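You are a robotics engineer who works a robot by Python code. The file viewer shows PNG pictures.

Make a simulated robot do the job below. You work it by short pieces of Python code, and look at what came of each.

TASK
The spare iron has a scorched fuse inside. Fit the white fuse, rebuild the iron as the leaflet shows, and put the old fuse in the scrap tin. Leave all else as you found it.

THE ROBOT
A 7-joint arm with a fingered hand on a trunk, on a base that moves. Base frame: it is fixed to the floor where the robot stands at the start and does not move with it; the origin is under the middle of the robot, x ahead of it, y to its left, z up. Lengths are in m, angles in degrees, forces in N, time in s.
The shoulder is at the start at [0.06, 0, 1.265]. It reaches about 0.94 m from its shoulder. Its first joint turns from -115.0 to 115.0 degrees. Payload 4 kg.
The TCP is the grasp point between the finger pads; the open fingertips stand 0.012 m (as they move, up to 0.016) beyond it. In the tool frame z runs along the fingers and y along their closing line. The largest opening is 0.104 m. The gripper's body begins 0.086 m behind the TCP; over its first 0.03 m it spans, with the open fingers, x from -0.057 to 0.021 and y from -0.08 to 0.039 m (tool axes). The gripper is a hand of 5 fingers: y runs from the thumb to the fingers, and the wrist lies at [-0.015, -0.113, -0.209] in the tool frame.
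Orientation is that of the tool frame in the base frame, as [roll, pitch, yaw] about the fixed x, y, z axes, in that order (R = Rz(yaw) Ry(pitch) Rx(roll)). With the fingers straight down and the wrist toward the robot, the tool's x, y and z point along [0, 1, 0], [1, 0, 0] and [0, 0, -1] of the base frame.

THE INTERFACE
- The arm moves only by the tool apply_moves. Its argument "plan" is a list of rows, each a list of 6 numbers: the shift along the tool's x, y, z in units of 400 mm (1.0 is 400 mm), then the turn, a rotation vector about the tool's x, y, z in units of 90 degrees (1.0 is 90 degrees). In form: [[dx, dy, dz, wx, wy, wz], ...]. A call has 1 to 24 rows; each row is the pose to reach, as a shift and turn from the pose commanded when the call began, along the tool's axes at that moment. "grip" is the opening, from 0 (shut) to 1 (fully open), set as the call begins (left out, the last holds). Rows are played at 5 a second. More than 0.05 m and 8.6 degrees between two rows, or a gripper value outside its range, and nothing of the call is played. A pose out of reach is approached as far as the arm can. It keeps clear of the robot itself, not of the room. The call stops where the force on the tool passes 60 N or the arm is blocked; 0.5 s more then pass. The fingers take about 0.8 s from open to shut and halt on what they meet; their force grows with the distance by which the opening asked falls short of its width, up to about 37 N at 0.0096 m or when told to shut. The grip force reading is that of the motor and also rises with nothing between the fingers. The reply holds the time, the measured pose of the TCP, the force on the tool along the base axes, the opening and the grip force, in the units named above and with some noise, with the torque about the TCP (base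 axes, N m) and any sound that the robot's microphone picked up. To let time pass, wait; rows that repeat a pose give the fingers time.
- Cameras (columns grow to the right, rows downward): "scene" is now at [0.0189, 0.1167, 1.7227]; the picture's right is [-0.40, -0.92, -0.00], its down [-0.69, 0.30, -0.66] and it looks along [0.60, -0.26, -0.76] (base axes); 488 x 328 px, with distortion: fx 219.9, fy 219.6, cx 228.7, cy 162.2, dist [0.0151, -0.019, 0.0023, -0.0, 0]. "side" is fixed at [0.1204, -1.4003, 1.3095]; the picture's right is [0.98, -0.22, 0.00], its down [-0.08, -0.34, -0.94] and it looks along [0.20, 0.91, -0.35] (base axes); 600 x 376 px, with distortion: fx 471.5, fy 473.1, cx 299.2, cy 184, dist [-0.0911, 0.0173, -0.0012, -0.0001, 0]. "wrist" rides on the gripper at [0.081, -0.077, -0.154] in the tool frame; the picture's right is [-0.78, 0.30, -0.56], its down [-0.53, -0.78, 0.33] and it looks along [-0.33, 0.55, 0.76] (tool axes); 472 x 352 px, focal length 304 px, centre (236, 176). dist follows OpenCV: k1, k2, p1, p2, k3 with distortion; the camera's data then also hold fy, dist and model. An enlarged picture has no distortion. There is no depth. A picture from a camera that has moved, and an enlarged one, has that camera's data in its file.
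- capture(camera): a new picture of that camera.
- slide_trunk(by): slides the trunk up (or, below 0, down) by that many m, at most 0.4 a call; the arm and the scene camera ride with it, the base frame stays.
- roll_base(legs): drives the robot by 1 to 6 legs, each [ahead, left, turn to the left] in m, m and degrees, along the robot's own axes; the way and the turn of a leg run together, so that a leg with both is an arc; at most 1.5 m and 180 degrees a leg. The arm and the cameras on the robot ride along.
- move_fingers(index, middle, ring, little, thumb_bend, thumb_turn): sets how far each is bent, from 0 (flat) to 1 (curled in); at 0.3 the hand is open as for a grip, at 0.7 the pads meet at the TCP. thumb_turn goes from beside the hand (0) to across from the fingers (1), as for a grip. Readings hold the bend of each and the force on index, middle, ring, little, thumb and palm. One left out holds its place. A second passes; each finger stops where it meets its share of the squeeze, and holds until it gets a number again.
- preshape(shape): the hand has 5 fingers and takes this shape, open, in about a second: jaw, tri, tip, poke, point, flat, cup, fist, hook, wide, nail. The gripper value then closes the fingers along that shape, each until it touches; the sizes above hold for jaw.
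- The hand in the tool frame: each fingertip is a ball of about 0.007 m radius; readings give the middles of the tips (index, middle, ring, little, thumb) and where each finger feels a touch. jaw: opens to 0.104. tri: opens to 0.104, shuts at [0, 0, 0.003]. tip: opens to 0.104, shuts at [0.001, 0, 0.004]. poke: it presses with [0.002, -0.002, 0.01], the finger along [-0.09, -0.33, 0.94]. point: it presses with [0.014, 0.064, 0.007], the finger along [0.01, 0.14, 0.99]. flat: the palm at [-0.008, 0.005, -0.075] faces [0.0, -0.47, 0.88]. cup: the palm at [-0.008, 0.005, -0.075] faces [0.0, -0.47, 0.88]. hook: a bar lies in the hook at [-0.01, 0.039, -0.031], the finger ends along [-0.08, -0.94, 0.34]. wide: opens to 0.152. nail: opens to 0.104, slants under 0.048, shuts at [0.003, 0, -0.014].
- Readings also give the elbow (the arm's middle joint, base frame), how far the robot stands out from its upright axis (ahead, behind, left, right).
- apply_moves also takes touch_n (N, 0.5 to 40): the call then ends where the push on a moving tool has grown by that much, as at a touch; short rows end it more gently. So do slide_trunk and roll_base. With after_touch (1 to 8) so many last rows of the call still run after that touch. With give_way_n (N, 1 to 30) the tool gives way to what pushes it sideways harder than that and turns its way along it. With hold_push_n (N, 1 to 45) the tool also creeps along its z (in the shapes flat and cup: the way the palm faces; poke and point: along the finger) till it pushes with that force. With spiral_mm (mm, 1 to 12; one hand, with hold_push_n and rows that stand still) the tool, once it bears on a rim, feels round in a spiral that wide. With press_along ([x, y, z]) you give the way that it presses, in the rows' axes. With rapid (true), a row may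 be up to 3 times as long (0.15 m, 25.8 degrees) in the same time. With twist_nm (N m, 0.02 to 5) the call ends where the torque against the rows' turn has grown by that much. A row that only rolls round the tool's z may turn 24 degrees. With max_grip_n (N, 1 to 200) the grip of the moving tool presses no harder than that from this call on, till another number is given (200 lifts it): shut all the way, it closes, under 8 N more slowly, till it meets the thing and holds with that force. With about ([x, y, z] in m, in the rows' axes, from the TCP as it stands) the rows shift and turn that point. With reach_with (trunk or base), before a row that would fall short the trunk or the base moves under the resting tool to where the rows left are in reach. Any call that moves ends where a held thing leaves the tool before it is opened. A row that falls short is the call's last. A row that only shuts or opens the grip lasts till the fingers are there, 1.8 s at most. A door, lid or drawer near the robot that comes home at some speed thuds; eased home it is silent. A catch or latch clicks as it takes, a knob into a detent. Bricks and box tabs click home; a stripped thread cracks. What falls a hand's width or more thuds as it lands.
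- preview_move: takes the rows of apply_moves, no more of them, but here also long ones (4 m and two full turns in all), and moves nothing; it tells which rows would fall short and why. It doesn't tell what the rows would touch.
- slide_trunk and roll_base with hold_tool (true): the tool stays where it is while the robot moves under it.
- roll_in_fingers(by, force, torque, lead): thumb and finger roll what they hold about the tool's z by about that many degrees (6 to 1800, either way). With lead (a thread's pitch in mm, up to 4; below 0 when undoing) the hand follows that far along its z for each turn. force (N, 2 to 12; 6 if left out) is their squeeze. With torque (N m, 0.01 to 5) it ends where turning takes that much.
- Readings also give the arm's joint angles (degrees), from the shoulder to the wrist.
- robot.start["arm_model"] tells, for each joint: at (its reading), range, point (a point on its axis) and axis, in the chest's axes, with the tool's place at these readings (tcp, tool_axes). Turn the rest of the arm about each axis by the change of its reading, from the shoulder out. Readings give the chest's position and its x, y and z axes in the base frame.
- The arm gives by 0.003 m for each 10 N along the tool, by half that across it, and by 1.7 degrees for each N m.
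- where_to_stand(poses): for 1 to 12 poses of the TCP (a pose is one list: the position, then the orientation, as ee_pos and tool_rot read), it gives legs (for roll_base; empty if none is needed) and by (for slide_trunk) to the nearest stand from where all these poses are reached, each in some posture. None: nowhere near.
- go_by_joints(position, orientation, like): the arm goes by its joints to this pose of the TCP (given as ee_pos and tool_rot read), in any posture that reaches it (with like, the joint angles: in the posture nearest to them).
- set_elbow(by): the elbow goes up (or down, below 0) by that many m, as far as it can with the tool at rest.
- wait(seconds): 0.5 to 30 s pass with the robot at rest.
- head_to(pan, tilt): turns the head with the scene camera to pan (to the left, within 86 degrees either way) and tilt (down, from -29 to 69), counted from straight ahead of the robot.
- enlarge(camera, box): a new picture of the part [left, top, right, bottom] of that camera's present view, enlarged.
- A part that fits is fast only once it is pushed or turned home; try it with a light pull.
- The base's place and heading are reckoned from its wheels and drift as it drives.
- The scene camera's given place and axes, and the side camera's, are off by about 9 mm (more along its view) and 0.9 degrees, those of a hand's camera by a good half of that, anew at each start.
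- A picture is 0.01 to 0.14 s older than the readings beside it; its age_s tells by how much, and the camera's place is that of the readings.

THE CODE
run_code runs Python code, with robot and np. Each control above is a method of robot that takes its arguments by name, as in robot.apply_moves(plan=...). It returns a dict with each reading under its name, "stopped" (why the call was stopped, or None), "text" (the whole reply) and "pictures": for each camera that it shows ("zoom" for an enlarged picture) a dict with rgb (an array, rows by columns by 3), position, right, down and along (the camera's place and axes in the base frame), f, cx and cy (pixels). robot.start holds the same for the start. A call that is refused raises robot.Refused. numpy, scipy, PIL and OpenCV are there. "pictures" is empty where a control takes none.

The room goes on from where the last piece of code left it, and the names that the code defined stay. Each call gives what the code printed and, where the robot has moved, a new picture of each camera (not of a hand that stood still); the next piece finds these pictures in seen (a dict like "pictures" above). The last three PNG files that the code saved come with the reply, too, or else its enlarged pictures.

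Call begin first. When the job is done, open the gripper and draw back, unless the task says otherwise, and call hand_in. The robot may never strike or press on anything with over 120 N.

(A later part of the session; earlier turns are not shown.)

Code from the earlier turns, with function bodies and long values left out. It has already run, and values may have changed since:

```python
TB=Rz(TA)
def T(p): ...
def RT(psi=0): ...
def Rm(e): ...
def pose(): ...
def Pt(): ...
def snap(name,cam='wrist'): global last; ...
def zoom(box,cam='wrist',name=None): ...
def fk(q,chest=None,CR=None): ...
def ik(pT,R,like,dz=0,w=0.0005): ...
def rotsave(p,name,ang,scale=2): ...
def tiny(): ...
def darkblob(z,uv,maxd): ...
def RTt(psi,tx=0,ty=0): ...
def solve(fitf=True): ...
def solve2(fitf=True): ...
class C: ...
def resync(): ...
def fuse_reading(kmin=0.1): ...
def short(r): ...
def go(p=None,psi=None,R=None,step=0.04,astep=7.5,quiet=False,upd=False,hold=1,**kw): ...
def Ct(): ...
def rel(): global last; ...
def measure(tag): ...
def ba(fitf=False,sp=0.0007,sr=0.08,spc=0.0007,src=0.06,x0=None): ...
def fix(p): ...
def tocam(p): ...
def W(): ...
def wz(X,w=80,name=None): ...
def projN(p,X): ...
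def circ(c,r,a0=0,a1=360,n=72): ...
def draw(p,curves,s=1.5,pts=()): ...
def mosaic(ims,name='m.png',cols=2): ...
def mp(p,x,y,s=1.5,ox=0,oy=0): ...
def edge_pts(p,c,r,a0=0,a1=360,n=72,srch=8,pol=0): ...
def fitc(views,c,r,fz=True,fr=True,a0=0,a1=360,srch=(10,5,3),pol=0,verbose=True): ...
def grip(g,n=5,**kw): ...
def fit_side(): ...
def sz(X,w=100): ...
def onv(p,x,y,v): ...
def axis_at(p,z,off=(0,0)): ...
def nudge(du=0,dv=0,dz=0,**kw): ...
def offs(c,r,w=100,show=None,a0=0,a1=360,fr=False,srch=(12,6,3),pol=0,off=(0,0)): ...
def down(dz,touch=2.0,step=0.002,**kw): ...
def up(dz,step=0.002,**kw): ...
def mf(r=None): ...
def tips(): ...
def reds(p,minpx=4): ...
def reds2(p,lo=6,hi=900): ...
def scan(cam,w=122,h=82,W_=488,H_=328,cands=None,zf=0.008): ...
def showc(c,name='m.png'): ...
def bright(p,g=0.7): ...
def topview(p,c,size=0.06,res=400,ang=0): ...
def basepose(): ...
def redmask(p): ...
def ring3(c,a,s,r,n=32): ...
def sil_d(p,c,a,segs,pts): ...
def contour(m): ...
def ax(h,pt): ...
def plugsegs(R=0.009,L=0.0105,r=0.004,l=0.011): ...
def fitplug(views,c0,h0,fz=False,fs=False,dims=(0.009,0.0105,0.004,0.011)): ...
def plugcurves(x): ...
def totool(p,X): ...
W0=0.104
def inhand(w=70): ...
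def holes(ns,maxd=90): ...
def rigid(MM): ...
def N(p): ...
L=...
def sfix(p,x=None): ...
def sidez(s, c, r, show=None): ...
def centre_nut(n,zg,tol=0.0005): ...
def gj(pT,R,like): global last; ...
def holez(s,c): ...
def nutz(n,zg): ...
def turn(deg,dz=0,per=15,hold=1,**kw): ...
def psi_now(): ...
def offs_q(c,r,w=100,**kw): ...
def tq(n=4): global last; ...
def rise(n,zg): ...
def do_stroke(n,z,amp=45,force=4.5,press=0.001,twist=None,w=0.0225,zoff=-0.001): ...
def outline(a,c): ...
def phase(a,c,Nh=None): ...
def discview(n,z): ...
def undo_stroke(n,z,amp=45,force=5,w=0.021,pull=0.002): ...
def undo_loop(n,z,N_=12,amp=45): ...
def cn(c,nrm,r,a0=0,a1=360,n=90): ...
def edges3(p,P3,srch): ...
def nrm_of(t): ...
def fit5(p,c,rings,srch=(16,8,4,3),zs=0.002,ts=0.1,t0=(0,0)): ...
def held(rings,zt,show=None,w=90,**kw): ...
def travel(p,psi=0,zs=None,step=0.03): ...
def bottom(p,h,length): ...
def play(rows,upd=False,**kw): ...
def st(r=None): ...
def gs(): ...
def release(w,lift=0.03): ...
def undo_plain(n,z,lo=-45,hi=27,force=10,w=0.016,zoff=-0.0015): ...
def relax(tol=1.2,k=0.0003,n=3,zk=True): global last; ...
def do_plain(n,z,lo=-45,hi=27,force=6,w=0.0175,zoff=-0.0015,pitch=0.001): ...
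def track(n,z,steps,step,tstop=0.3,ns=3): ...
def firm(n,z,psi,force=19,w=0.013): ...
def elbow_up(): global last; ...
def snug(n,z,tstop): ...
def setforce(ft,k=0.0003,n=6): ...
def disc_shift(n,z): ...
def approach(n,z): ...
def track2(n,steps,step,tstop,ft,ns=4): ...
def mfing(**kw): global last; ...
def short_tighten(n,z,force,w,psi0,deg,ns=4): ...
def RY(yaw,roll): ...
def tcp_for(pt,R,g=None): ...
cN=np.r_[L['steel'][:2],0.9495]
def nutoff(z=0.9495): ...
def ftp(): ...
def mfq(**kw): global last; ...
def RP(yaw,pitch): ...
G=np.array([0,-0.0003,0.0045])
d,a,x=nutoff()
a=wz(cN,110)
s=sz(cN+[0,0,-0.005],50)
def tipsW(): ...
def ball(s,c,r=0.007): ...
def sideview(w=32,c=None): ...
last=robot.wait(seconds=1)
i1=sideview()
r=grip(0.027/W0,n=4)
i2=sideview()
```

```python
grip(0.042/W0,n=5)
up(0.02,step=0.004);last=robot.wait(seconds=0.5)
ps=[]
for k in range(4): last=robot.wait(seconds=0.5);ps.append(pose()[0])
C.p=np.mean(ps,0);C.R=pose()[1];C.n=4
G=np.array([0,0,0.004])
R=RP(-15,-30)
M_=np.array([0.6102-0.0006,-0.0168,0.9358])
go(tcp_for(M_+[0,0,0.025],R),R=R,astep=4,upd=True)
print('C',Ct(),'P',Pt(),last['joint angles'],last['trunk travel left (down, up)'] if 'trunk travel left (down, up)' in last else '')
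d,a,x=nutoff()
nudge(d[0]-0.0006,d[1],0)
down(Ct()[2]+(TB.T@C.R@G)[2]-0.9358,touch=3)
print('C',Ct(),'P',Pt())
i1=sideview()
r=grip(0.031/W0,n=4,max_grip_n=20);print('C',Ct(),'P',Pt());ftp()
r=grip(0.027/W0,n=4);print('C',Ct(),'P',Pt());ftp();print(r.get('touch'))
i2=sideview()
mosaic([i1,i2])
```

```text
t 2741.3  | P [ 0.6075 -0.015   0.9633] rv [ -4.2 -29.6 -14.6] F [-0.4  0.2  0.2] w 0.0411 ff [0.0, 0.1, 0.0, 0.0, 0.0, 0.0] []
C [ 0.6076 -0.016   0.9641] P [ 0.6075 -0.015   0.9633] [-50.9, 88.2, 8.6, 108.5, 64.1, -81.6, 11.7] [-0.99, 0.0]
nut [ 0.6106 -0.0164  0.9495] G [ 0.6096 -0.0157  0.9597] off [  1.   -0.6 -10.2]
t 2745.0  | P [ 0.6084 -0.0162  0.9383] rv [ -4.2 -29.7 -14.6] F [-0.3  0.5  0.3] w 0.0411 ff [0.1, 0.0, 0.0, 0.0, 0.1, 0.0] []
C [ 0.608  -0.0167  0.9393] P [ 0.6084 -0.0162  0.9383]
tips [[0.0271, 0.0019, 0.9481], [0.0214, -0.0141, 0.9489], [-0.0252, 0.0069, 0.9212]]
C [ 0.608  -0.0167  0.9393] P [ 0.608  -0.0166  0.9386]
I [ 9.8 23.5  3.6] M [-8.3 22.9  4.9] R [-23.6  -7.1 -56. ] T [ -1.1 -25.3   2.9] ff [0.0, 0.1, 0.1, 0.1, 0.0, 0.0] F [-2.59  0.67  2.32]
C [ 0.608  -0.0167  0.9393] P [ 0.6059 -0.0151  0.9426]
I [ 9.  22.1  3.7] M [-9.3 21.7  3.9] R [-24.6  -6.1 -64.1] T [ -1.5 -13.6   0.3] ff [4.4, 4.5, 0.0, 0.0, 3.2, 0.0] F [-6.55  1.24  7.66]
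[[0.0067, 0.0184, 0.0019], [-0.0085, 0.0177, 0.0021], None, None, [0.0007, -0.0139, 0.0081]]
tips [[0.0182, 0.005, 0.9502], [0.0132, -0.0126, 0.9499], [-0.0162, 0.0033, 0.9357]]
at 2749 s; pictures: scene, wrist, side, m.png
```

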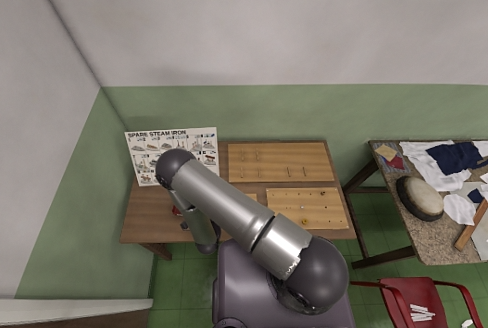

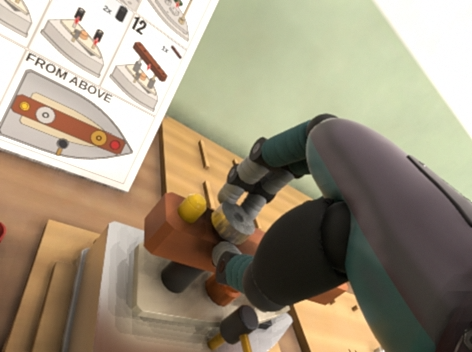

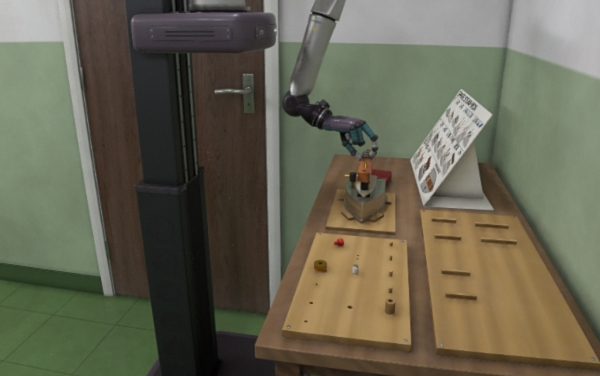

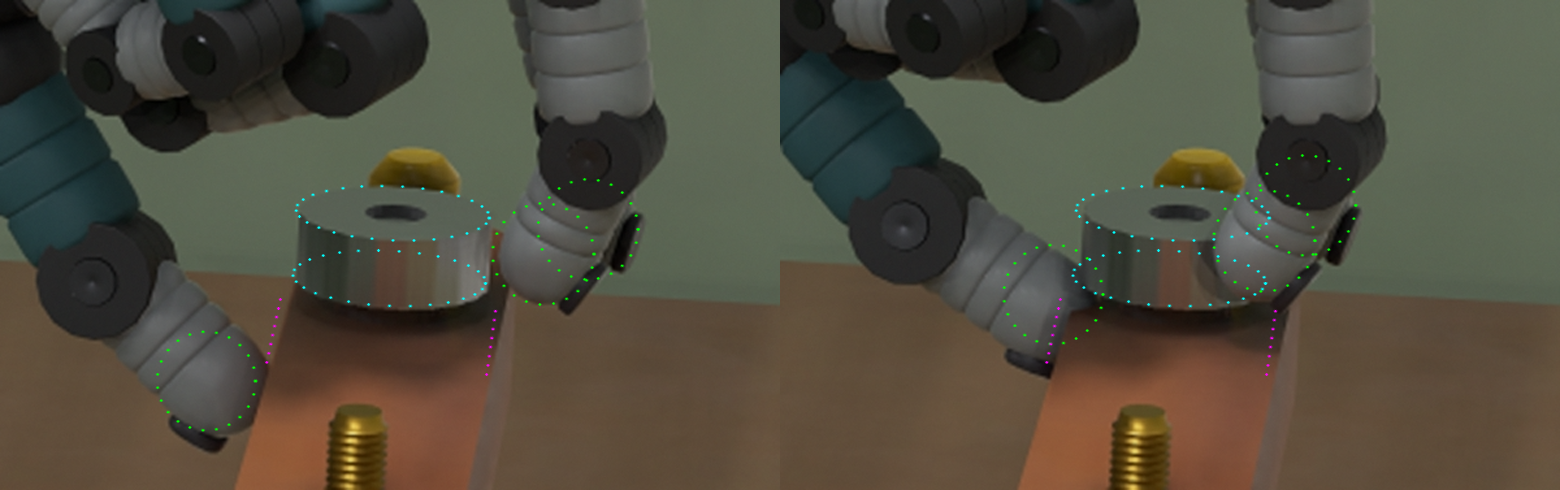

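```python
grip(0.042/W0,n=5)
up(0.05,step=0.005)
def sync(n=4):
    global last
    ps=[]
    for k in range(n): last=robot.wait(seconds=0.5);ps.append(pose()[0])
    C.p=np.mean(ps,0);C.R=pose()[1];C.n=n
sync()
go((0.61,-0.017,1.02),0,astep=5,upd=True)
last=robot.slide_trunk(by=-0.03,hold_tool=True) if False else last
print(last['joint angles'],rise('steel',0.9495))
for ps_ in (160,180,200,-160):
    for like in ([-15,60,0,125,0,-45,160],[-15,60,0,125,0,-45,-160],[-30,70,0,110,150,40,0],[-30,70,0,110,-150,40,0]):
        q,e,el=ik((0.61,-0.019,0.948),RT(ps_),like);print(ps_,q.round(0),round(e,4),el.round(2))
```

```text
t 2758.4  | P [ 0.6087 -0.0169  1.0201] rv [-0.  -0.3 -0. ] F [-0.6 -0.2  0. ] w 0.0416 ff [0.0, 0.0, 0.0, 0.0, 0.0, 0.0] []
[-33.5, 61.6, 5.6, 125.2, 36.1, -45.7, 0.2] (np.float64(0.9495141206187823), np.float64(-0.04), np.float64(0.95))
160 [-58.  98. -55.  83.  90.  91. 172.] 0.0009 [0.47 0.09 1.36]
160 [ -10.   78.   13.   83.   10.   50. -152.] 0.0 [ 0.63 -0.14  1.48]
160 [  2.  83.  31.  83. 164. -51.  45.] 0.0 [ 0.64 -0.22  1.45]
160 [ -19.   77.    2.   83. -154.  -53.   17.] 0.0 [ 0.61 -0.09  1.49]
180 [-44.  83. -28.  79.  50.  70. 172.] 0.0 [0.54 0.04 1.45]
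180 [ -17.   79.   10.   79.    4.   57. -161.] 0.0 [ 0.62 -0.1   1.48]
180 [ -7.  82.  25.  79. 164. -58.  32.] 0.0 [ 0.63 -0.16  1.46]
180 [ -26.   78.   -2.   79. -161.  -59.    9.] 0.0 [ 0.6  -0.05  1.48]
200 [-40.  80. -16.  78.  26.  64. 172.] 0.0 [0.55 0.02 1.47]
200 [ -24.   79.    7.   78.   -2.   60. -170.] 0.0 [ 0.6  -0.06  1.48]
200 [-17.  81.  18.  78. 164. -61.  18.] 0.0 [ 0.62 -0.1   1.47]
200 [ -35.   79.   -8.   78. -164.  -61.   -2.] 0.0 [ 0.57 -0.01  1.48]
-160 [-40.  80. -16.  78.  26.  64. 172.] 0.0 [0.55 0.02 1.47]
-160 [ -24.   79.    7.   78.   -2.   60. -170.] 0.0 [ 0.6  -0.06  1.48]
-160 [-17.  81.  18.  78. 164. -61.  18.] 0.0 [ 0.62 -0.1   1.47]
-160 [ -35.   79.   -8.   78. -164.  -61.   -2.] 0.0 [ 0.57 -0.01  1.48]
at 2758 s; pictures: scene, wrist, side, 4100_zoom.png
```

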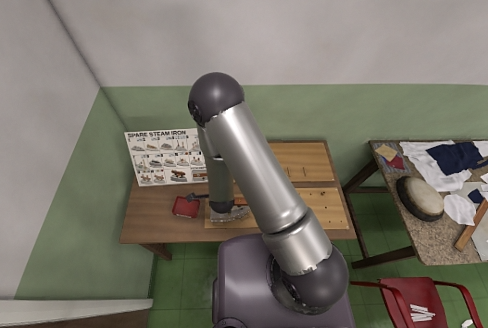

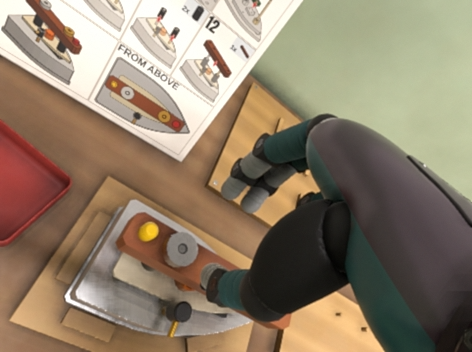

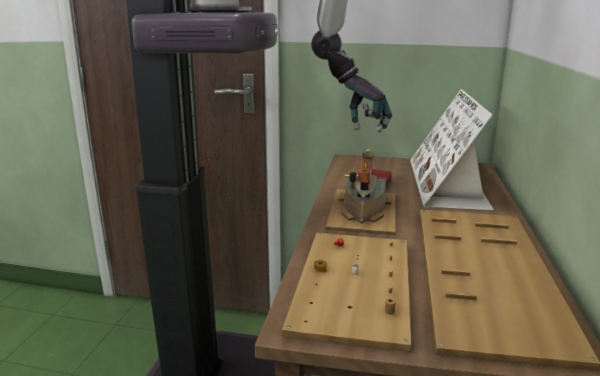

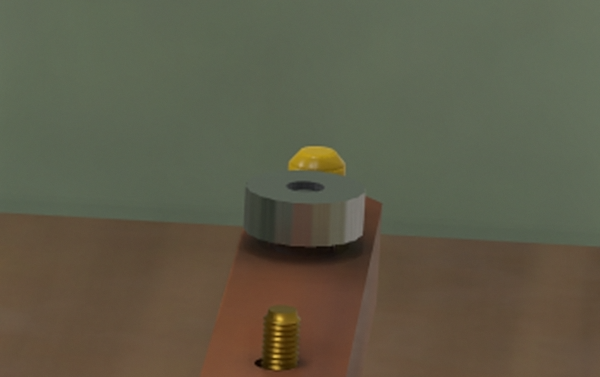

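```python
go((0.61,-0.017,1.04),0,upd=True,quiet=True)
for ps_ in (-50,-100,-140,-170,-200):
    r=go(None,ps_,astep=7,upd=True,quiet=True);print(ps_,last['joint angles'],T(last['elbow']).round(2),r['stopped'],short(r))
    if r['stopped'] or short(r): break
last=robot.preshape(shape='jaw')
grip(0.046/W0,n=5,max_grip_n=28);ftp();print((np.array(last['fingertips'])*1000).round(1));st()
```

```text
-50 [-38.1, 58.7, 10.9, 113.0, 101.1, -47.3, -10.7] [ 0.52 -0.02  1.59] None False
-100 [-28.9, 63.8, 17.6, 95.7, 136.7, -63.2, -4.2] [ 0.56 -0.05  1.56] None False
-140 [-13.1, 69.8, 29.8, 87.5, 146.7, -71.3, 17.6] [ 0.6  -0.13  1.53] None False
-170 [2.3, 76.0, 43.0, 86.9, 146.0, -70.6, 40.8] [ 0.63 -0.22  1.5 ] None False
-200 [16.0, 80.8, 51.6, 91.5, 144.2, -61.2, 63.5] [ 0.62 -0.3   1.47] None False
I [ 6.4 29.8  4.2] M [-11.6  29.9   4.2] R [-26.8  29.7   0.5] T [  0.1 -31.    3.1] ff [0.0, 0.0, 0.1, 0.0, 0.0, 0.0] F [0.12 0.05 0.05]
[[  6.4  29.8   4.2]
 [-11.6  29.9   4.2]
 [-26.8  29.7   0.5]
 [-43.8  32.8 -12. ]
 [  0.1 -31.    3.1]]
t 2771.1  | P [ 0.6108 -0.0167  1.0393] rv [  0.4  -0.4 159.9] F [ 0.8 -0.  -0.2] w 0.0464 ff [0.0, 0.0, 0.1, 0.0, 0.0, 0.0] []
at 2771 s; pictures: scene, wrist, side
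```

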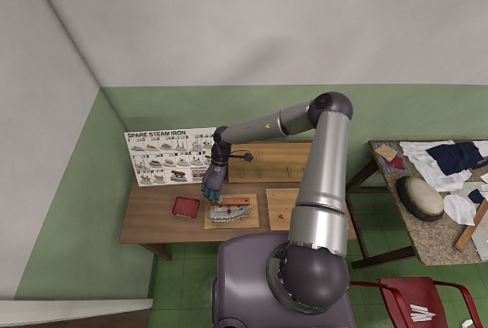

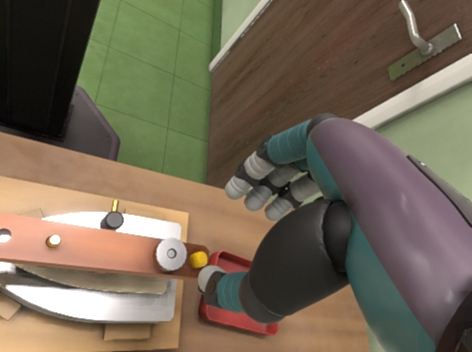

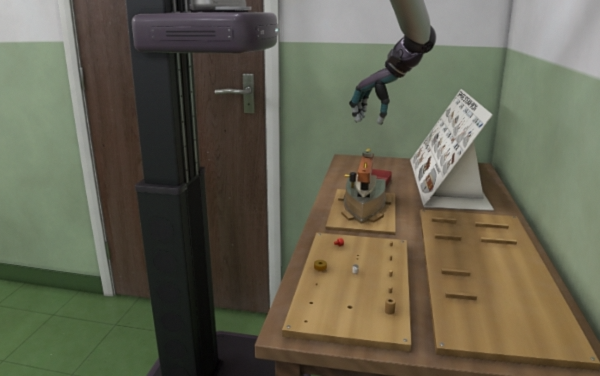

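```python
G=np.array([-0.002,-0.0005,0.0038])
R=RY(160,8);N_=np.array([0.6108,-0.0168,0.9445])
go(tcp_for(N_+[0,0,0.03],R),R=R,step=0.015,upd=True)
d,a,x=nutoff()
nudge(d[0],d[1],0)
down(0.015,touch=3)
d,a,x=nutoff();cN=x[:3].copy()
nudge(d[0]*0.7,d[1]*0.7,0)
down((Ct()[2]+Pt()[2])/2+(TB.T@C.R@G)[2]-0.9440,touch=3)
def sideview(w=40,c=None,idx=(0,1,2,4)):
    s=sz(cN+[0,0,-0.003] if c is None else c,w);tw=tipsW()
    cur=[np.vstack([ball(s,tw[i]) for i in idx]),np.vstack([circ(cN,0.0134,n=30),circ(cN-[0,0,0.0095],0.0134,n=30)])]
    print('tips',[(tw[i]-np.r_[cN[:2],0]).round(4).tolist() for i in idx])
    return draw(s,cur,1.3)
i1=sideview()
if not last['stopped']:
    r=grip(0.021/W0,n=6,max_grip_n=10);print('C',Ct(),'P',Pt());ftp();print(r.get('touch'))
i2=sideview()
a=wz(cN+[0,0.012,-0.004],110)
mosaic([i1,i2,a['rgb']])
```

```text
t 2772.6  | P [ 0.61   -0.0193  0.9791] rv [  2.1  10.8 159.5] F [-0.1 -1.   0.6] w 0.0464 ff [0.0, 0.1, 0.0, 0.1, 0.0, 0.0] []
nut [ 0.6109 -0.0168  0.9495] G [ 0.611  -0.017   0.9754] off [ -0.1   0.1 -25.9]
t 2775.3  | P [ 0.6112 -0.0187  0.9639] rv [  2.1  10.8 159.5] F [ 0.1 -0.6  0.4] w 0.0464 ff [0.0, 0.0, 0.0, 0.1, 0.0, 0.1] []
nut [ 0.6106 -0.0163  0.9495] G [ 0.6113 -0.0165  0.9603] off [ -0.8   0.2 -10.8]
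t 2778.0  | P [ 0.6095 -0.017   0.9477] rv [  2.1  10.8 159.5] F [-0.6 -1.  -1.1] w 0.0464 ff [0.0, 0.0, 0.0, 0.0, 0.0, 0.0] []
tips [[-0.0314, 0.0031, 0.9445], [-0.0254, 0.0199, 0.942], [-0.0198, 0.0344, 0.9436], [0.0278, -0.0119, 0.9446]]
HEARD pop
C [ 0.6092 -0.0179  0.9478] P [ 0.6088 -0.0198  0.9491]
I [ 6.3 17.4  4. ] M [-11.4  18.5   3.9] R [-27.5  15.8  -0.1] T [ -0.1 -19.    3.3] ff [0.4, 0.1, 0.0, 0.0, 2.4, 0.0] F [ 0.73 -1.    0.93]
[[0.0021, 0.0119, 0.003], None, None, None, [-0.0006, -0.013, 0.0032]]
tips [[-0.0204, -0.0038, 0.946], [-0.0154, 0.013, 0.9437], [-0.0071, 0.0276, 0.9455], [0.016, -0.0104, 0.9458]]
at 2782 s; pictures: scene, wrist, side, m.png
```

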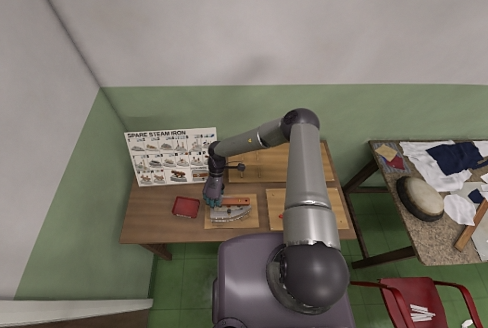

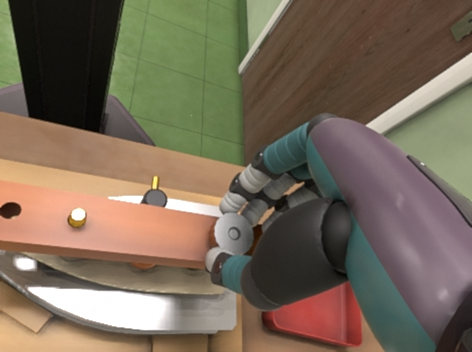

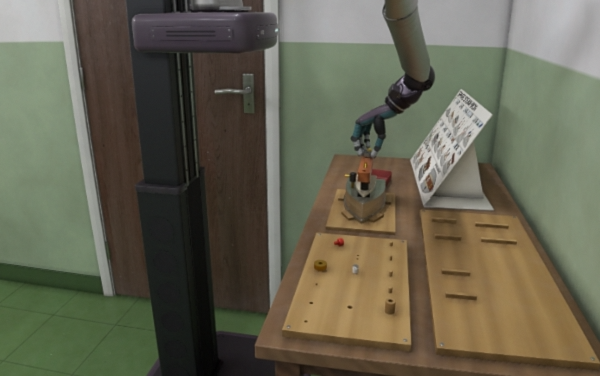

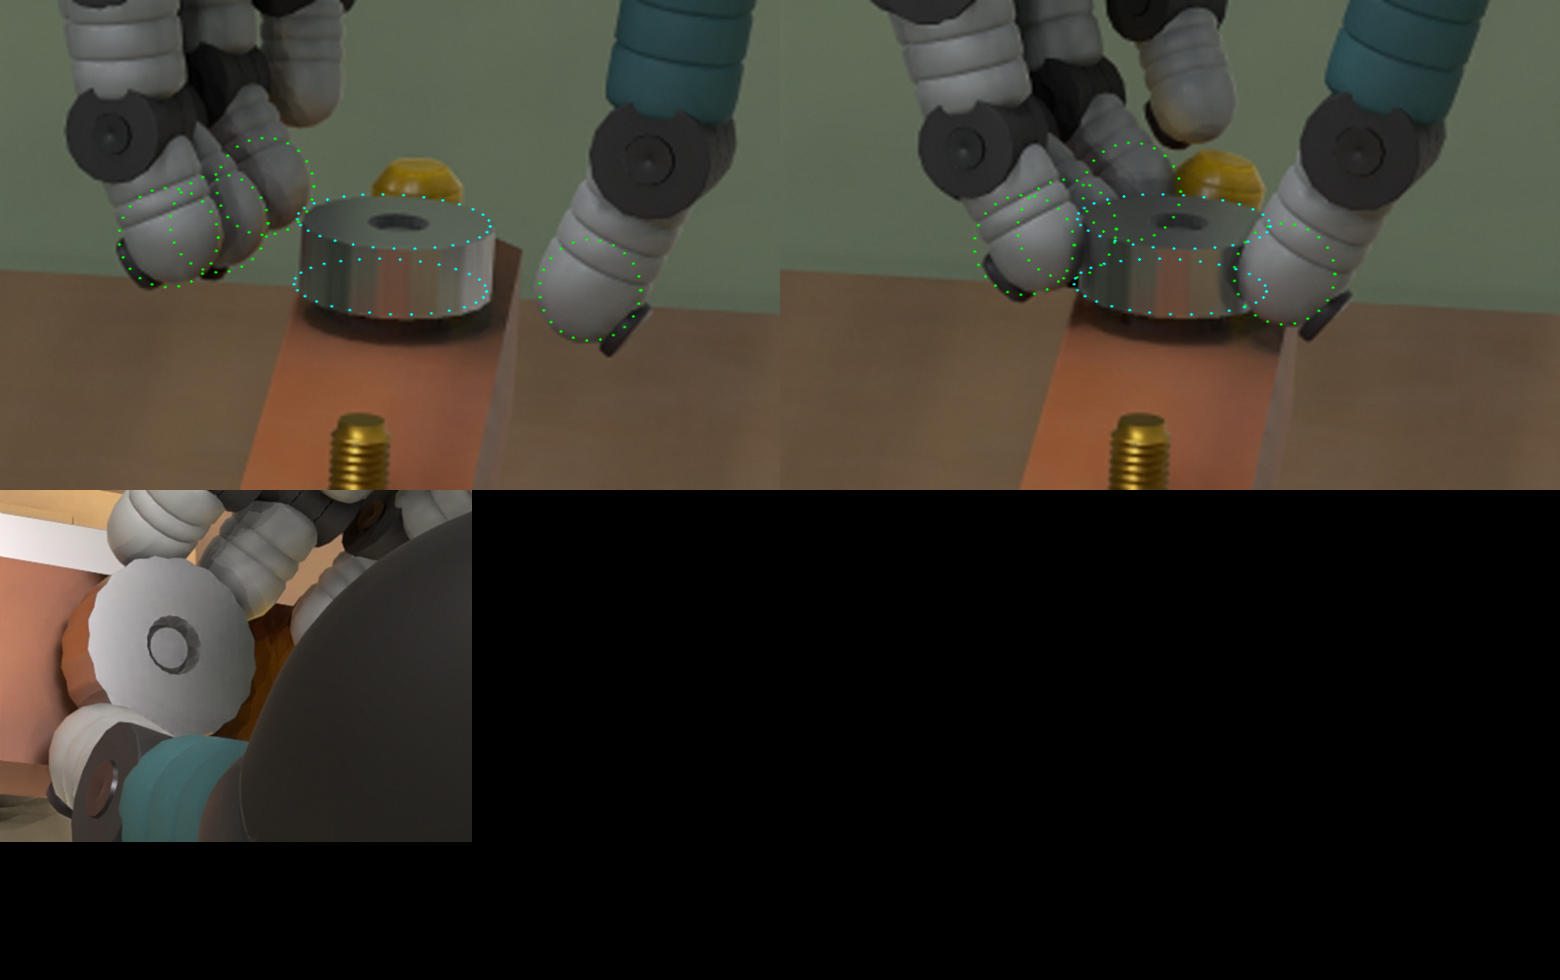

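```python
grip(0.046/W0,n=6)
up(0.05,step=0.005);sync()
go((0.61,-0.017,1.04),160,upd=True,quiet=True)
for ps_ in (-170,-140,-100,-50,0):
    r=go(None,ps_,astep=7,upd=True,quiet=True)
    if r['stopped'] or short(r): break
elbow_up()
last=robot.preshape(shape='tip');grip(0.034/W0,n=5,max_grip_n=10);ftp()
go((0.6108,0.0127,0.985),0,upd=True)
a=wz(L['yellow'],70);s=sz(L['yellow'],35)
mosaic([draw(a,[circ(L['yellow'],0.0055),circ(L['yellow']-[0,0,0.005],0.0089)],1.5),s['rgb']])
```

```text
elbow [-31.1, 57.9, 8.2, 126.9, 38.9, -44.8, -4.6] [ 0.54 -0.05  1.6 ] 
I [-0.4 24.4  3.8] M [ -9.5  -3.7 -46.8] R [-24.6  -6.5 -56.3] T [ -0.6 -25.6   3. ] ff [0.0, 0.1, 0.1, 0.1, 0.0, 0.0] F [-0.02 -0.05  0.1 ]
t 2804.5  | P [0.6085 0.0141 0.9859] rv [ 0.  -0.4  0.1] F [-0.1 -0.1 -0.1] w 0.0346 ff [0.0, 0.0, 0.0, 0.0, 0.0, 0.0] []
at 2805 s; pictures: scene, wrist, side, m.png
```

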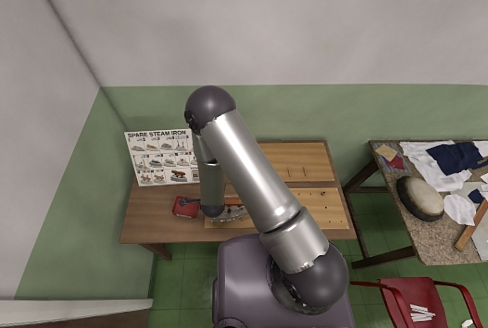

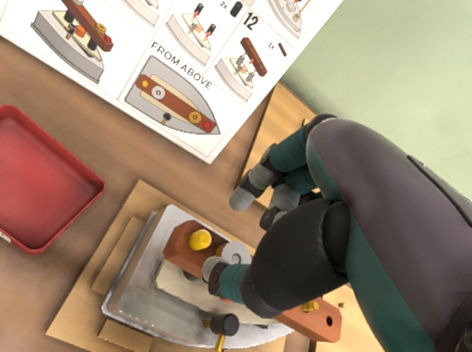

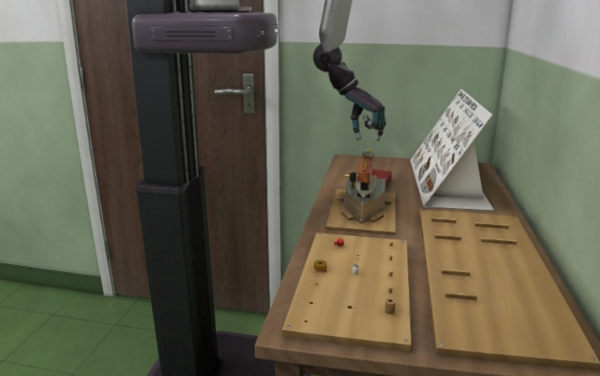

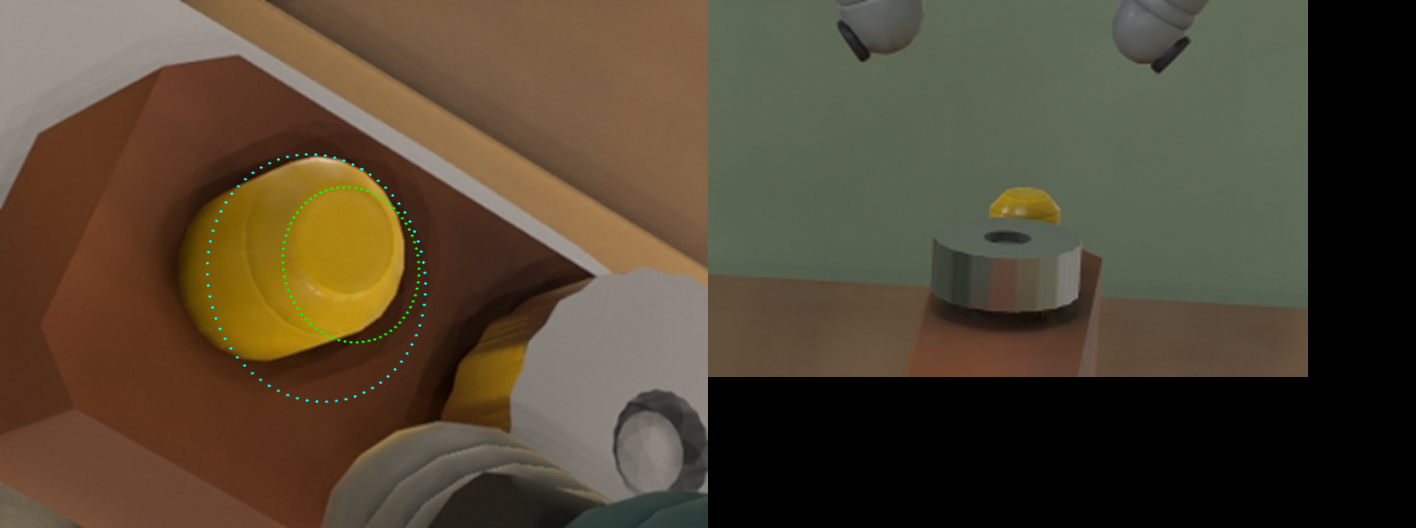

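```python
sh=[]
a=wz(L['yellow'],50);s=sz(L['yellow'],25)
x=fitc([a],L['yellow']+[0.001,0.001,0],0.004,fz=False,fr=True,srch=(14,8,4),verbose=True)
sh.append(draw(a,[circ(x[:3],x[3]),circ(x[:3]-[0,0,0.004],0.007),circ(x[:3]-[0,0,0.014],0.007)],1.3))
sh.append(draw(s,[circ(x[:3],x[3]),circ(x[:3]-[0,0,0.004],0.007)],1.0))
print(x, axis_at(a,0.95))
mosaic(sh)
```

```text
fit [0.612  0.0135 0.95   0.0044] med res mm 0.075 47
[0.612  0.0135 0.95   0.0044] [0.6093 0.0137 0.95  ]
at 2805 s; pictures: m.png
```

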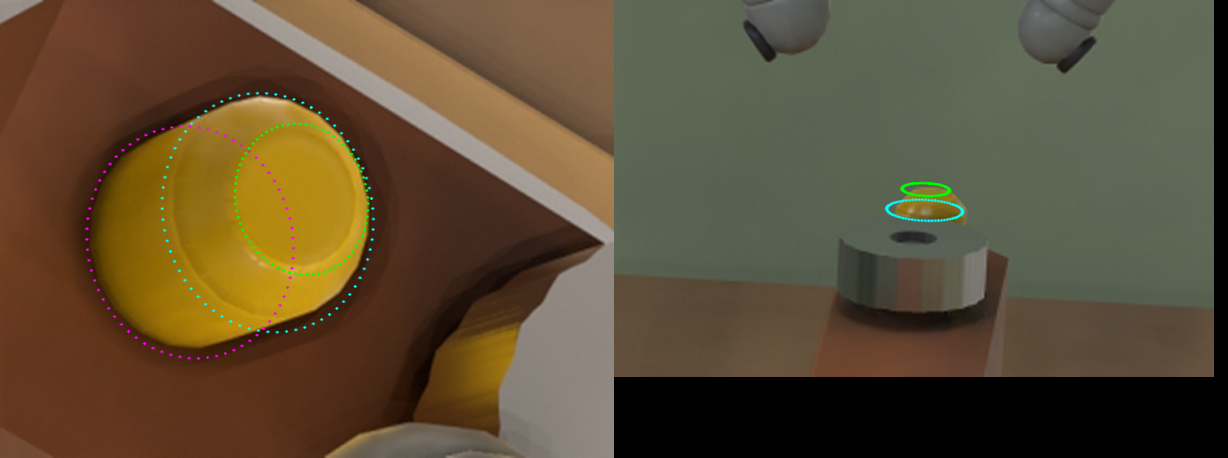

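```python
YEL=[(0,0.0042,0,360)]
L['yellow']=np.r_[x[:2],0.95]
d=x[:2]-axis_at(a,0.95)[:2];nudge(d[0],d[1],-0.02,step=0.005)
d,x=offs(L['yellow'],0.0043,w=50,srch=(14,8,4));nudge(d[0]*0.8,d[1]*0.8,0)
grip(0.024/W0,n=4)
down((Ct()[2]+Pt()[2])/2-0.947,touch=2)
d,x=offs(L['yellow'],0.0043,w=50,srch=(14,8,4));nudge(d[0]*0.8,d[1]*0.8,0)
grip(0.016/W0,n=5,max_grip_n=3);gs()
grip(0.0095/W0,n=6);gs()
a=wz(L['yellow'],60);s=sz(L['yellow'],30)
mosaic([a['rgb'],s['rgb']])
```

```text
target [0.6129 0.0136 0.95   0.0043] offset mm [-0.95  0.3 ] tcp z 0.9656
t 2810.6  | P [0.6105 0.0135 0.9461] rv [ 0.1 -0.5  0.1] F [ 0.8 -0.3  0.2] w 0.0246 ff [0.0, 0.0, 0.0, 0.0, 0.0, 0.1] []
target [0.6123 0.0125 0.95   0.0043] offset mm [ 0.97 -0.74] tcp z 0.9466
w 0.0132 ff [0.1, 0.0, 0.1, 0.0, 0.1, 0.1] F [0.04 0.08 0.23] [[1.4, 15.7, 3.9], [-9.5, -3.5, -46.0], [0.1, -16.3, 3.2]]
HEARD snap
w 0.0123 ff [0.1, 0.0, 0.1, 0.1, 0.7, 0.1] F [-0.34 -0.78  2.26] [[1.0, 10.3, 3.0], [-7.9, -2.8, -53.4], [-0.2, -10.2, 2.5]]
at 2815 s; pictures: scene, wrist, side, m.png
```

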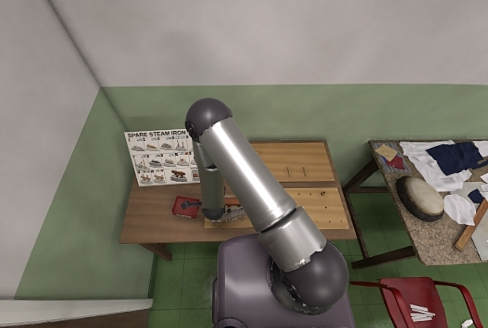

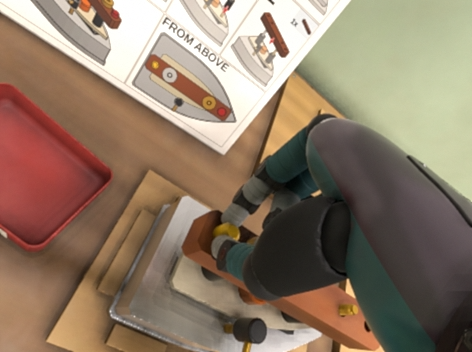

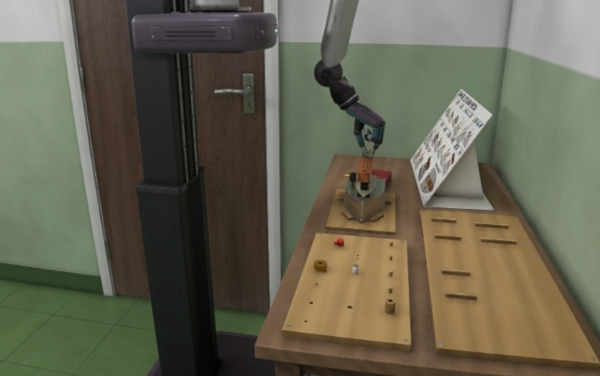

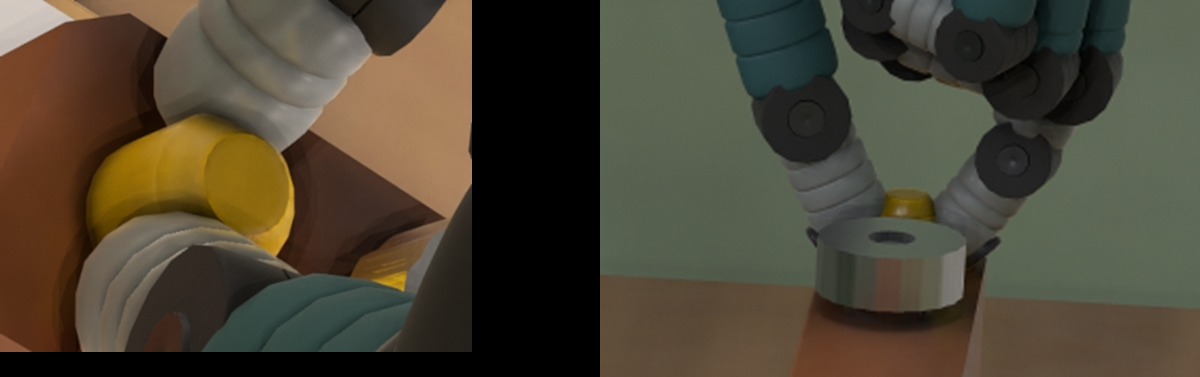

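```python
grip(0.028/W0,n=7)
up(0.05,step=0.005);sync()
last=robot.preshape(shape='jaw');
play([[0]*6],max_grip_n=200)
mfq(index=0.52,middle=0.5,ring=0.3,little=0.3,thumb_bend=0.52,thumb_turn=0.96)
mfq(index=0.53,middle=0.5,thumb_bend=0.53)
G=np.array([0.0055,-0.0007,0.0038])
R=RY(0,58);N_=np.array([0.6110,-0.0168,0.9440])
go(tcp_for(N_+[0,0,0.06],R),R=R,astep=5,upd=True)
print(last['joint angles'],T(last['elbow']));ftp()
go(tcp_for(N_+[0,0,0.02],R),R=R,step=0.008,upd=True)
d,a,x=nutoff();cN=x[:3].copy()
s=sz(cN+[0,0,0.0],100)
mosaic([draw(a,[circ(x[:3],x[3])],1.0),s['rgb']])
```

```text
{'index': 0.52, 'middle': 0.5, 'ring': 0.3, 'little': 0.3, 'thumb_bend': 0.52, 'thumb_turn': 0.96} I [ 5.5 30.8  4. ] M [-11.7  33.1   3.3] R [-27.9  59.   -0.3] T [  5.  -33.3   2.1] ff [0.1, 0.0, 0.0, 0.0, 0.0, 0.1] F [-0.13 -0.05 -0.13]
{'index': 0.53, 'middle': 0.5, 'thumb_bend': 0.53} I [ 6.5 29.2  4. ] M [-11.7  33.1   3.3] R [-27.9  59.   -0.3] T [  3.9 -30.2   3.5] ff [0.0, 0.0, 0.0, 0.0, 0.1, 0.0] F [-0.17  0.37  0.1 ]
t 2828.4  | P [ 0.6116 -0.0207  1.0017] rv [58.2  0.2 -0. ] F [-0.4 -0.7  0.5] w 0.0451 ff [0.0, 0.1, 0.0, 0.0, 0.1, 0.0] []
[11.8, 89.3, 7.3, 115.0, -49.5, -73.2, 43.9] [ 0.6282 -0.2797  1.4181]
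I [ 6.5 29.2  4. ] M [-11.7  33.1   3.3] R [-27.9  59.   -0.3] T [  3.9 -30.2   3.5] ff [0.0, 0.1, 0.0, 0.0, 0.1, 0.0] F None
t 2830.0  | P [ 0.6134 -0.0204  0.962 ] rv [58.2  0.2 -0. ] F [-0.1  1.  -0.7] w 0.0451 ff [0.0, 0.0, 0.0, 0.0, 0.0, 0.1] []
nut [ 0.611  -0.0157  0.9495] G [ 0.6125 -0.014   0.9643] off [ -1.5  -1.7 -14.8]
at 2830 s; pictures: scene, wrist, side, m.png
```

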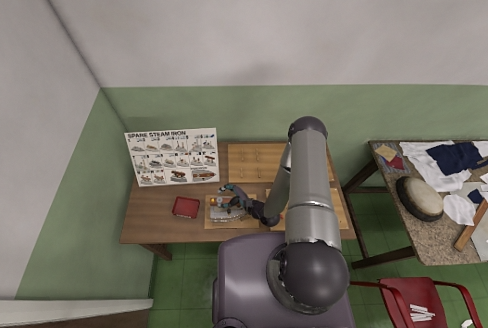

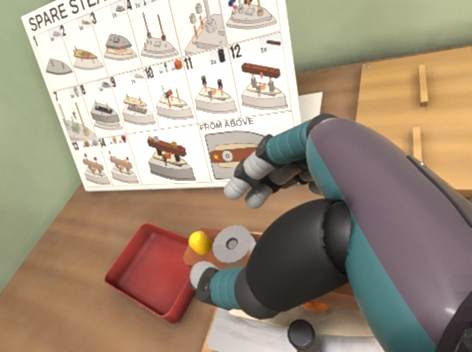

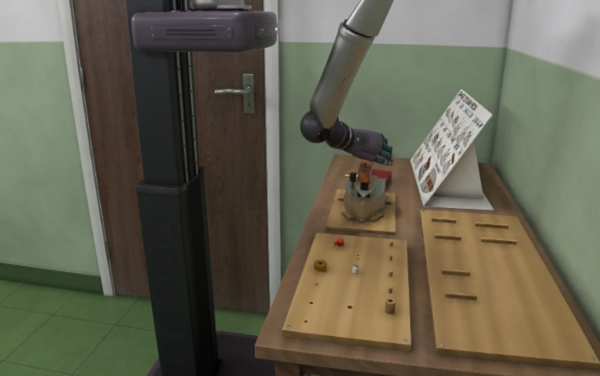

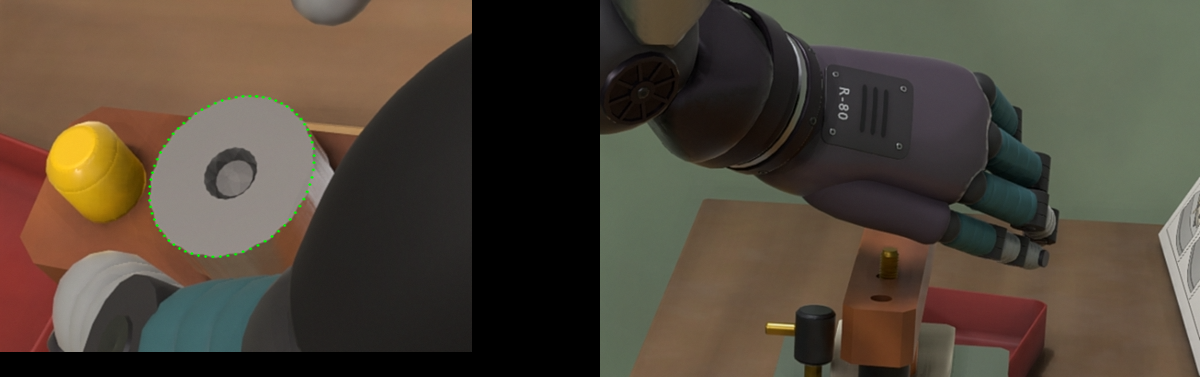

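```python
R=RY(0,52)
go(tcp_for(Ct()+TB.T@C.R@G,R),R=R,astep=3,upd=True,quiet=True)
d,a,x=nutoff();nudge(d[0],d[1]+0.0015,0)
down(0.011,touch=3)
d,a,x=nutoff();nudge(d[0]*0.8,(d[1]+0.0015)*0.8,0)
down((Ct()[2]+Pt()[2])/2+(TB.T@C.R@G)[2]-0.9430,touch=3)
d,a,x=nutoff();cN=x[:3].copy()
def tw_(idx=(0,1,4)):
    tw=tipsW();return [((tw[i]-np.r_[cN[:2],0.9]).round(4)*1000).round(1).tolist() for i in idx]
if not last['stopped']:
    mfq(index=0.585,middle=0.57,thumb_bend=0.6);print(tw_())
    mfq(index=0.64,middle=0.61,thumb_bend=0.65);print(tw_())
    mfq(index=0.68,middle=0.65,thumb_bend=0.71);print(tw_())
    if abs(mf()[0])<4.5: mfq(index=0.72,middle=0.69,thumb_bend=0.77);print(tw_())
print(last['grasp_force'],tq())
d,a,x=nutoff()
s=sz(cN+[0,0,-0.01],100)
mosaic([draw(a,[circ(x[:3],x[3])],1.0),s['rgb']])
```

```text
nut [ 0.6112 -0.0176  0.9495] G [ 0.6129 -0.0164  0.964 ] off [ -1.6  -1.2 -14.5]
t 2833.3  | P [ 0.6104 -0.0216  0.9509] rv [52.2  0.2 -0.3] F [-0.1  1.  -0.3] w 0.0451 ff [0.1, 0.0, 0.0, 0.0, 0.1, 0.1] []
nut [ 0.61   -0.0171  0.9495] G [ 0.6092 -0.0153  0.9527] off [ 0.8 -1.8 -3.2]
t 2835.6  | P [ 0.6105 -0.0218  0.9403] rv [52.2  0.1 -0.3] F [-0.2  0.1  1.2] w 0.0451 ff [0.0, 0.0, 0.0, 0.0, 0.1, 0.0] []
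nut [ 0.6114 -0.0166  0.9495] G [ 0.6105 -0.0152  0.9432] off [ 0.9 -1.4  6.3]
{'index': 0.585, 'middle': 0.57, 'thumb_bend': 0.6} I [ 6.5 23.   4. ] M [-10.6  24.9   4.2] R [-27.9  59.   -0.3] T [  5.1 -22.    3.6] ff [0.0, 0.1, 0.1, 0.0, 0.1, 0.0] F [0.05 0.05 0.05]
[[22.2, 1.7, 42.8], [23.9, -8.6, 29.1], [-22.9, 0.7, 42.1]]
{'index': 0.64, 'middle': 0.61, 'thumb_bend': 0.65} I [ 7.2 17.5  4.9] M [-11.4  20.7   4.7] R [-27.9  59.   -0.3] T [  3.9 -18.4   4.5] ff [10.1, 0.0, 0.0, 0.0, 12.4, 0.1] F [ 0.13 -0.6   1.29]
[[17.2, 2.4, 43.3], [20.3, -9.1, 28.7], [-18.8, 0.2, 41.1]]
{'index': 0.68, 'middle': 0.65, 'thumb_bend': 0.71} I [ 5.  16.2  7.5] M [-11.3  17.    5.2] R [-27.9  59.   -0.3] T [  4.4 -19.4   5.9] ff [5.8, 0.0, 0.0, 0.0, 11.4, 0.0] F [ 0.5  -3.98  4.22]
[[17.3, 1.2, 41.3], [18.1, -10.6, 29.8], [-18.3, -0.4, 41.8]]
{'index': 0.72, 'middle': 0.69, 'thumb_bend': 0.77} I [ 8.2 16.7  6. ] M [-11.3  16.7   6. ] R [-27.9  59.   -0.3] T [  5.9 -17.8   4.7] ff [4.4, 0.0, 0.1, 0.0, 16.1, 0.1] F [ 0.04 -6.31  3.9 ]
[[15.7, 1.7, 44.5], [15.7, -10.3, 29.2], [-18.8, -0.8, 43.4]]
9.8 [-0.11  -0.259  0.055]
nut [ 0.6099 -0.0165  0.9495] G [ 0.6095 -0.0189  0.9429] off [0.4 2.4 6.6]
at 2844 s; pictures: scene, wrist, side, m.png
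```

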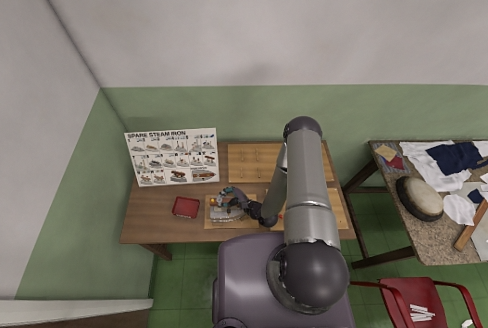

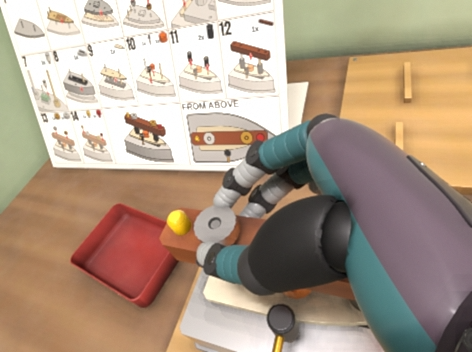

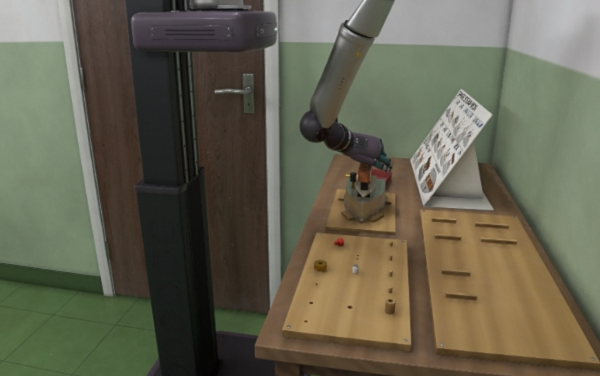

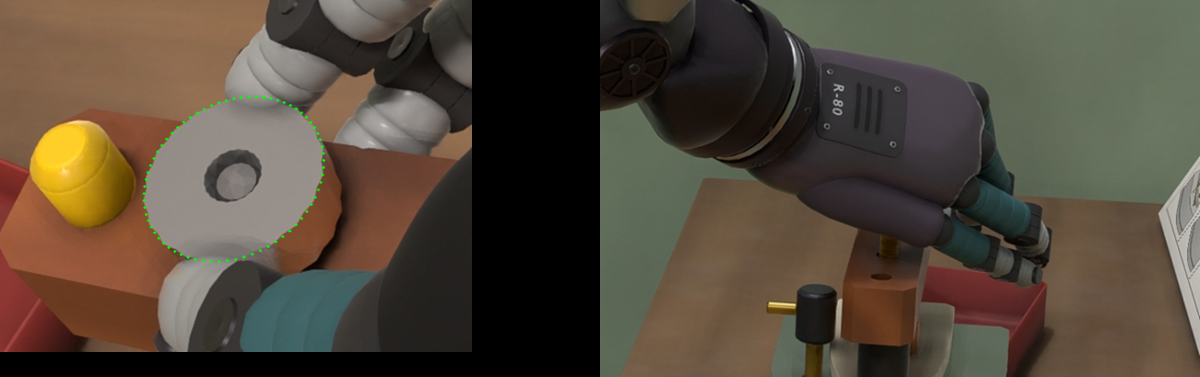

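```python
nudge(-0.0005,-0.0018,0.0010,hold=3);ftp();print(tw_(),last['grasp_force'])
mfq(index=0.75,thumb_bend=0.80);print(tw_(),last['grasp_force'])
nudge(-0.001,-0.001,0.0005,hold=3);ftp();print(tw_(),last['grasp_force'])
last=robot.wait(seconds=1);ftp();print(tw_(),last['grasp_force'])
d,a,x=nutoff()
s=sz(cN+[0,0,-0.01],100)
mosaic([draw(a,[circ(x[:3],x[3])],1.0),s['rgb']])
```

```text
STOP stopped in row 3: the held thing left the tool; the commanded pose is now the measured one
t 2849.7 stopped in row 3: the held thing l | P [ 0.6092 -0.0264  0.9447] rv [51.7 -0.4  0.6] F [-1.  -3.7  3.2] w 0.018 ff [0.1, 7.2, 0.0, 0.0, 13.4, 0.0] []
I [ 13.2  10.9 -11.2] M [-11.9  17.2   6.1] R [-27.9  59.   -0.3] T [  6.9 -15.3   4.6] ff [0.1, 7.2, 0.0, 0.0, 13.4, 0.0] F [-1.81 -5.98  3.16]
[[8.5, -10.3, 62.1], [15.2, -12.2, 31.8], [-17.6, -1.9, 47.1]] 10.5
{'index': 0.75, 'thumb_bend': 0.8} I [ 5.6 -8.1 -7.1] M [-11.9  17.2   6.1] R [-27.9  59.   -0.3] T [ 10.3 -16.8   4.2] ff [4.3, 0.0, 0.1, 0.0, 7.2, 0.1] F [-0.2  -5.49 11.11]
[[-10.2, -16.4, 52.2], [15.4, -16.8, 30.6], [-18.9, -4.7, 48.8]] 6.0
I [ 5.8 -6.7 -3.9] M [-12.   16.3   5.6] R [-27.9  59.   -0.3] T [  6.  -14.8   4. ] ff [3.6, 0.0, 0.1, 0.0, 6.0, 0.0] F [ -0.39 -11.7    5.93]
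[[-7.8, -15.7, 54.1], [15.4, -19.2, 34.5], [-15.9, -9.4, 49.3]] 5.0
I [ 5.2 -5.  -4.4] M [-11.1  17.5   7.1] R [-27.9  59.   -0.3] T [  6.1 -13.8   3.9] ff [6.8, 0.0, 0.1, 0.0, 5.6, 0.0] F [  0.27 -12.27   6.34]
[[-5.3, -16.5, 53.4], [17.4, -17.6, 33.7], [-14.1, -9.5, 48.8]] 6.9
nut [ 0.6111 -0.0174  0.9495] G [ 0.6104 -0.0265  0.9488] off [0.7 9.1 0.7]
at 2856 s; pictures: scene, wrist, side, m.png
```

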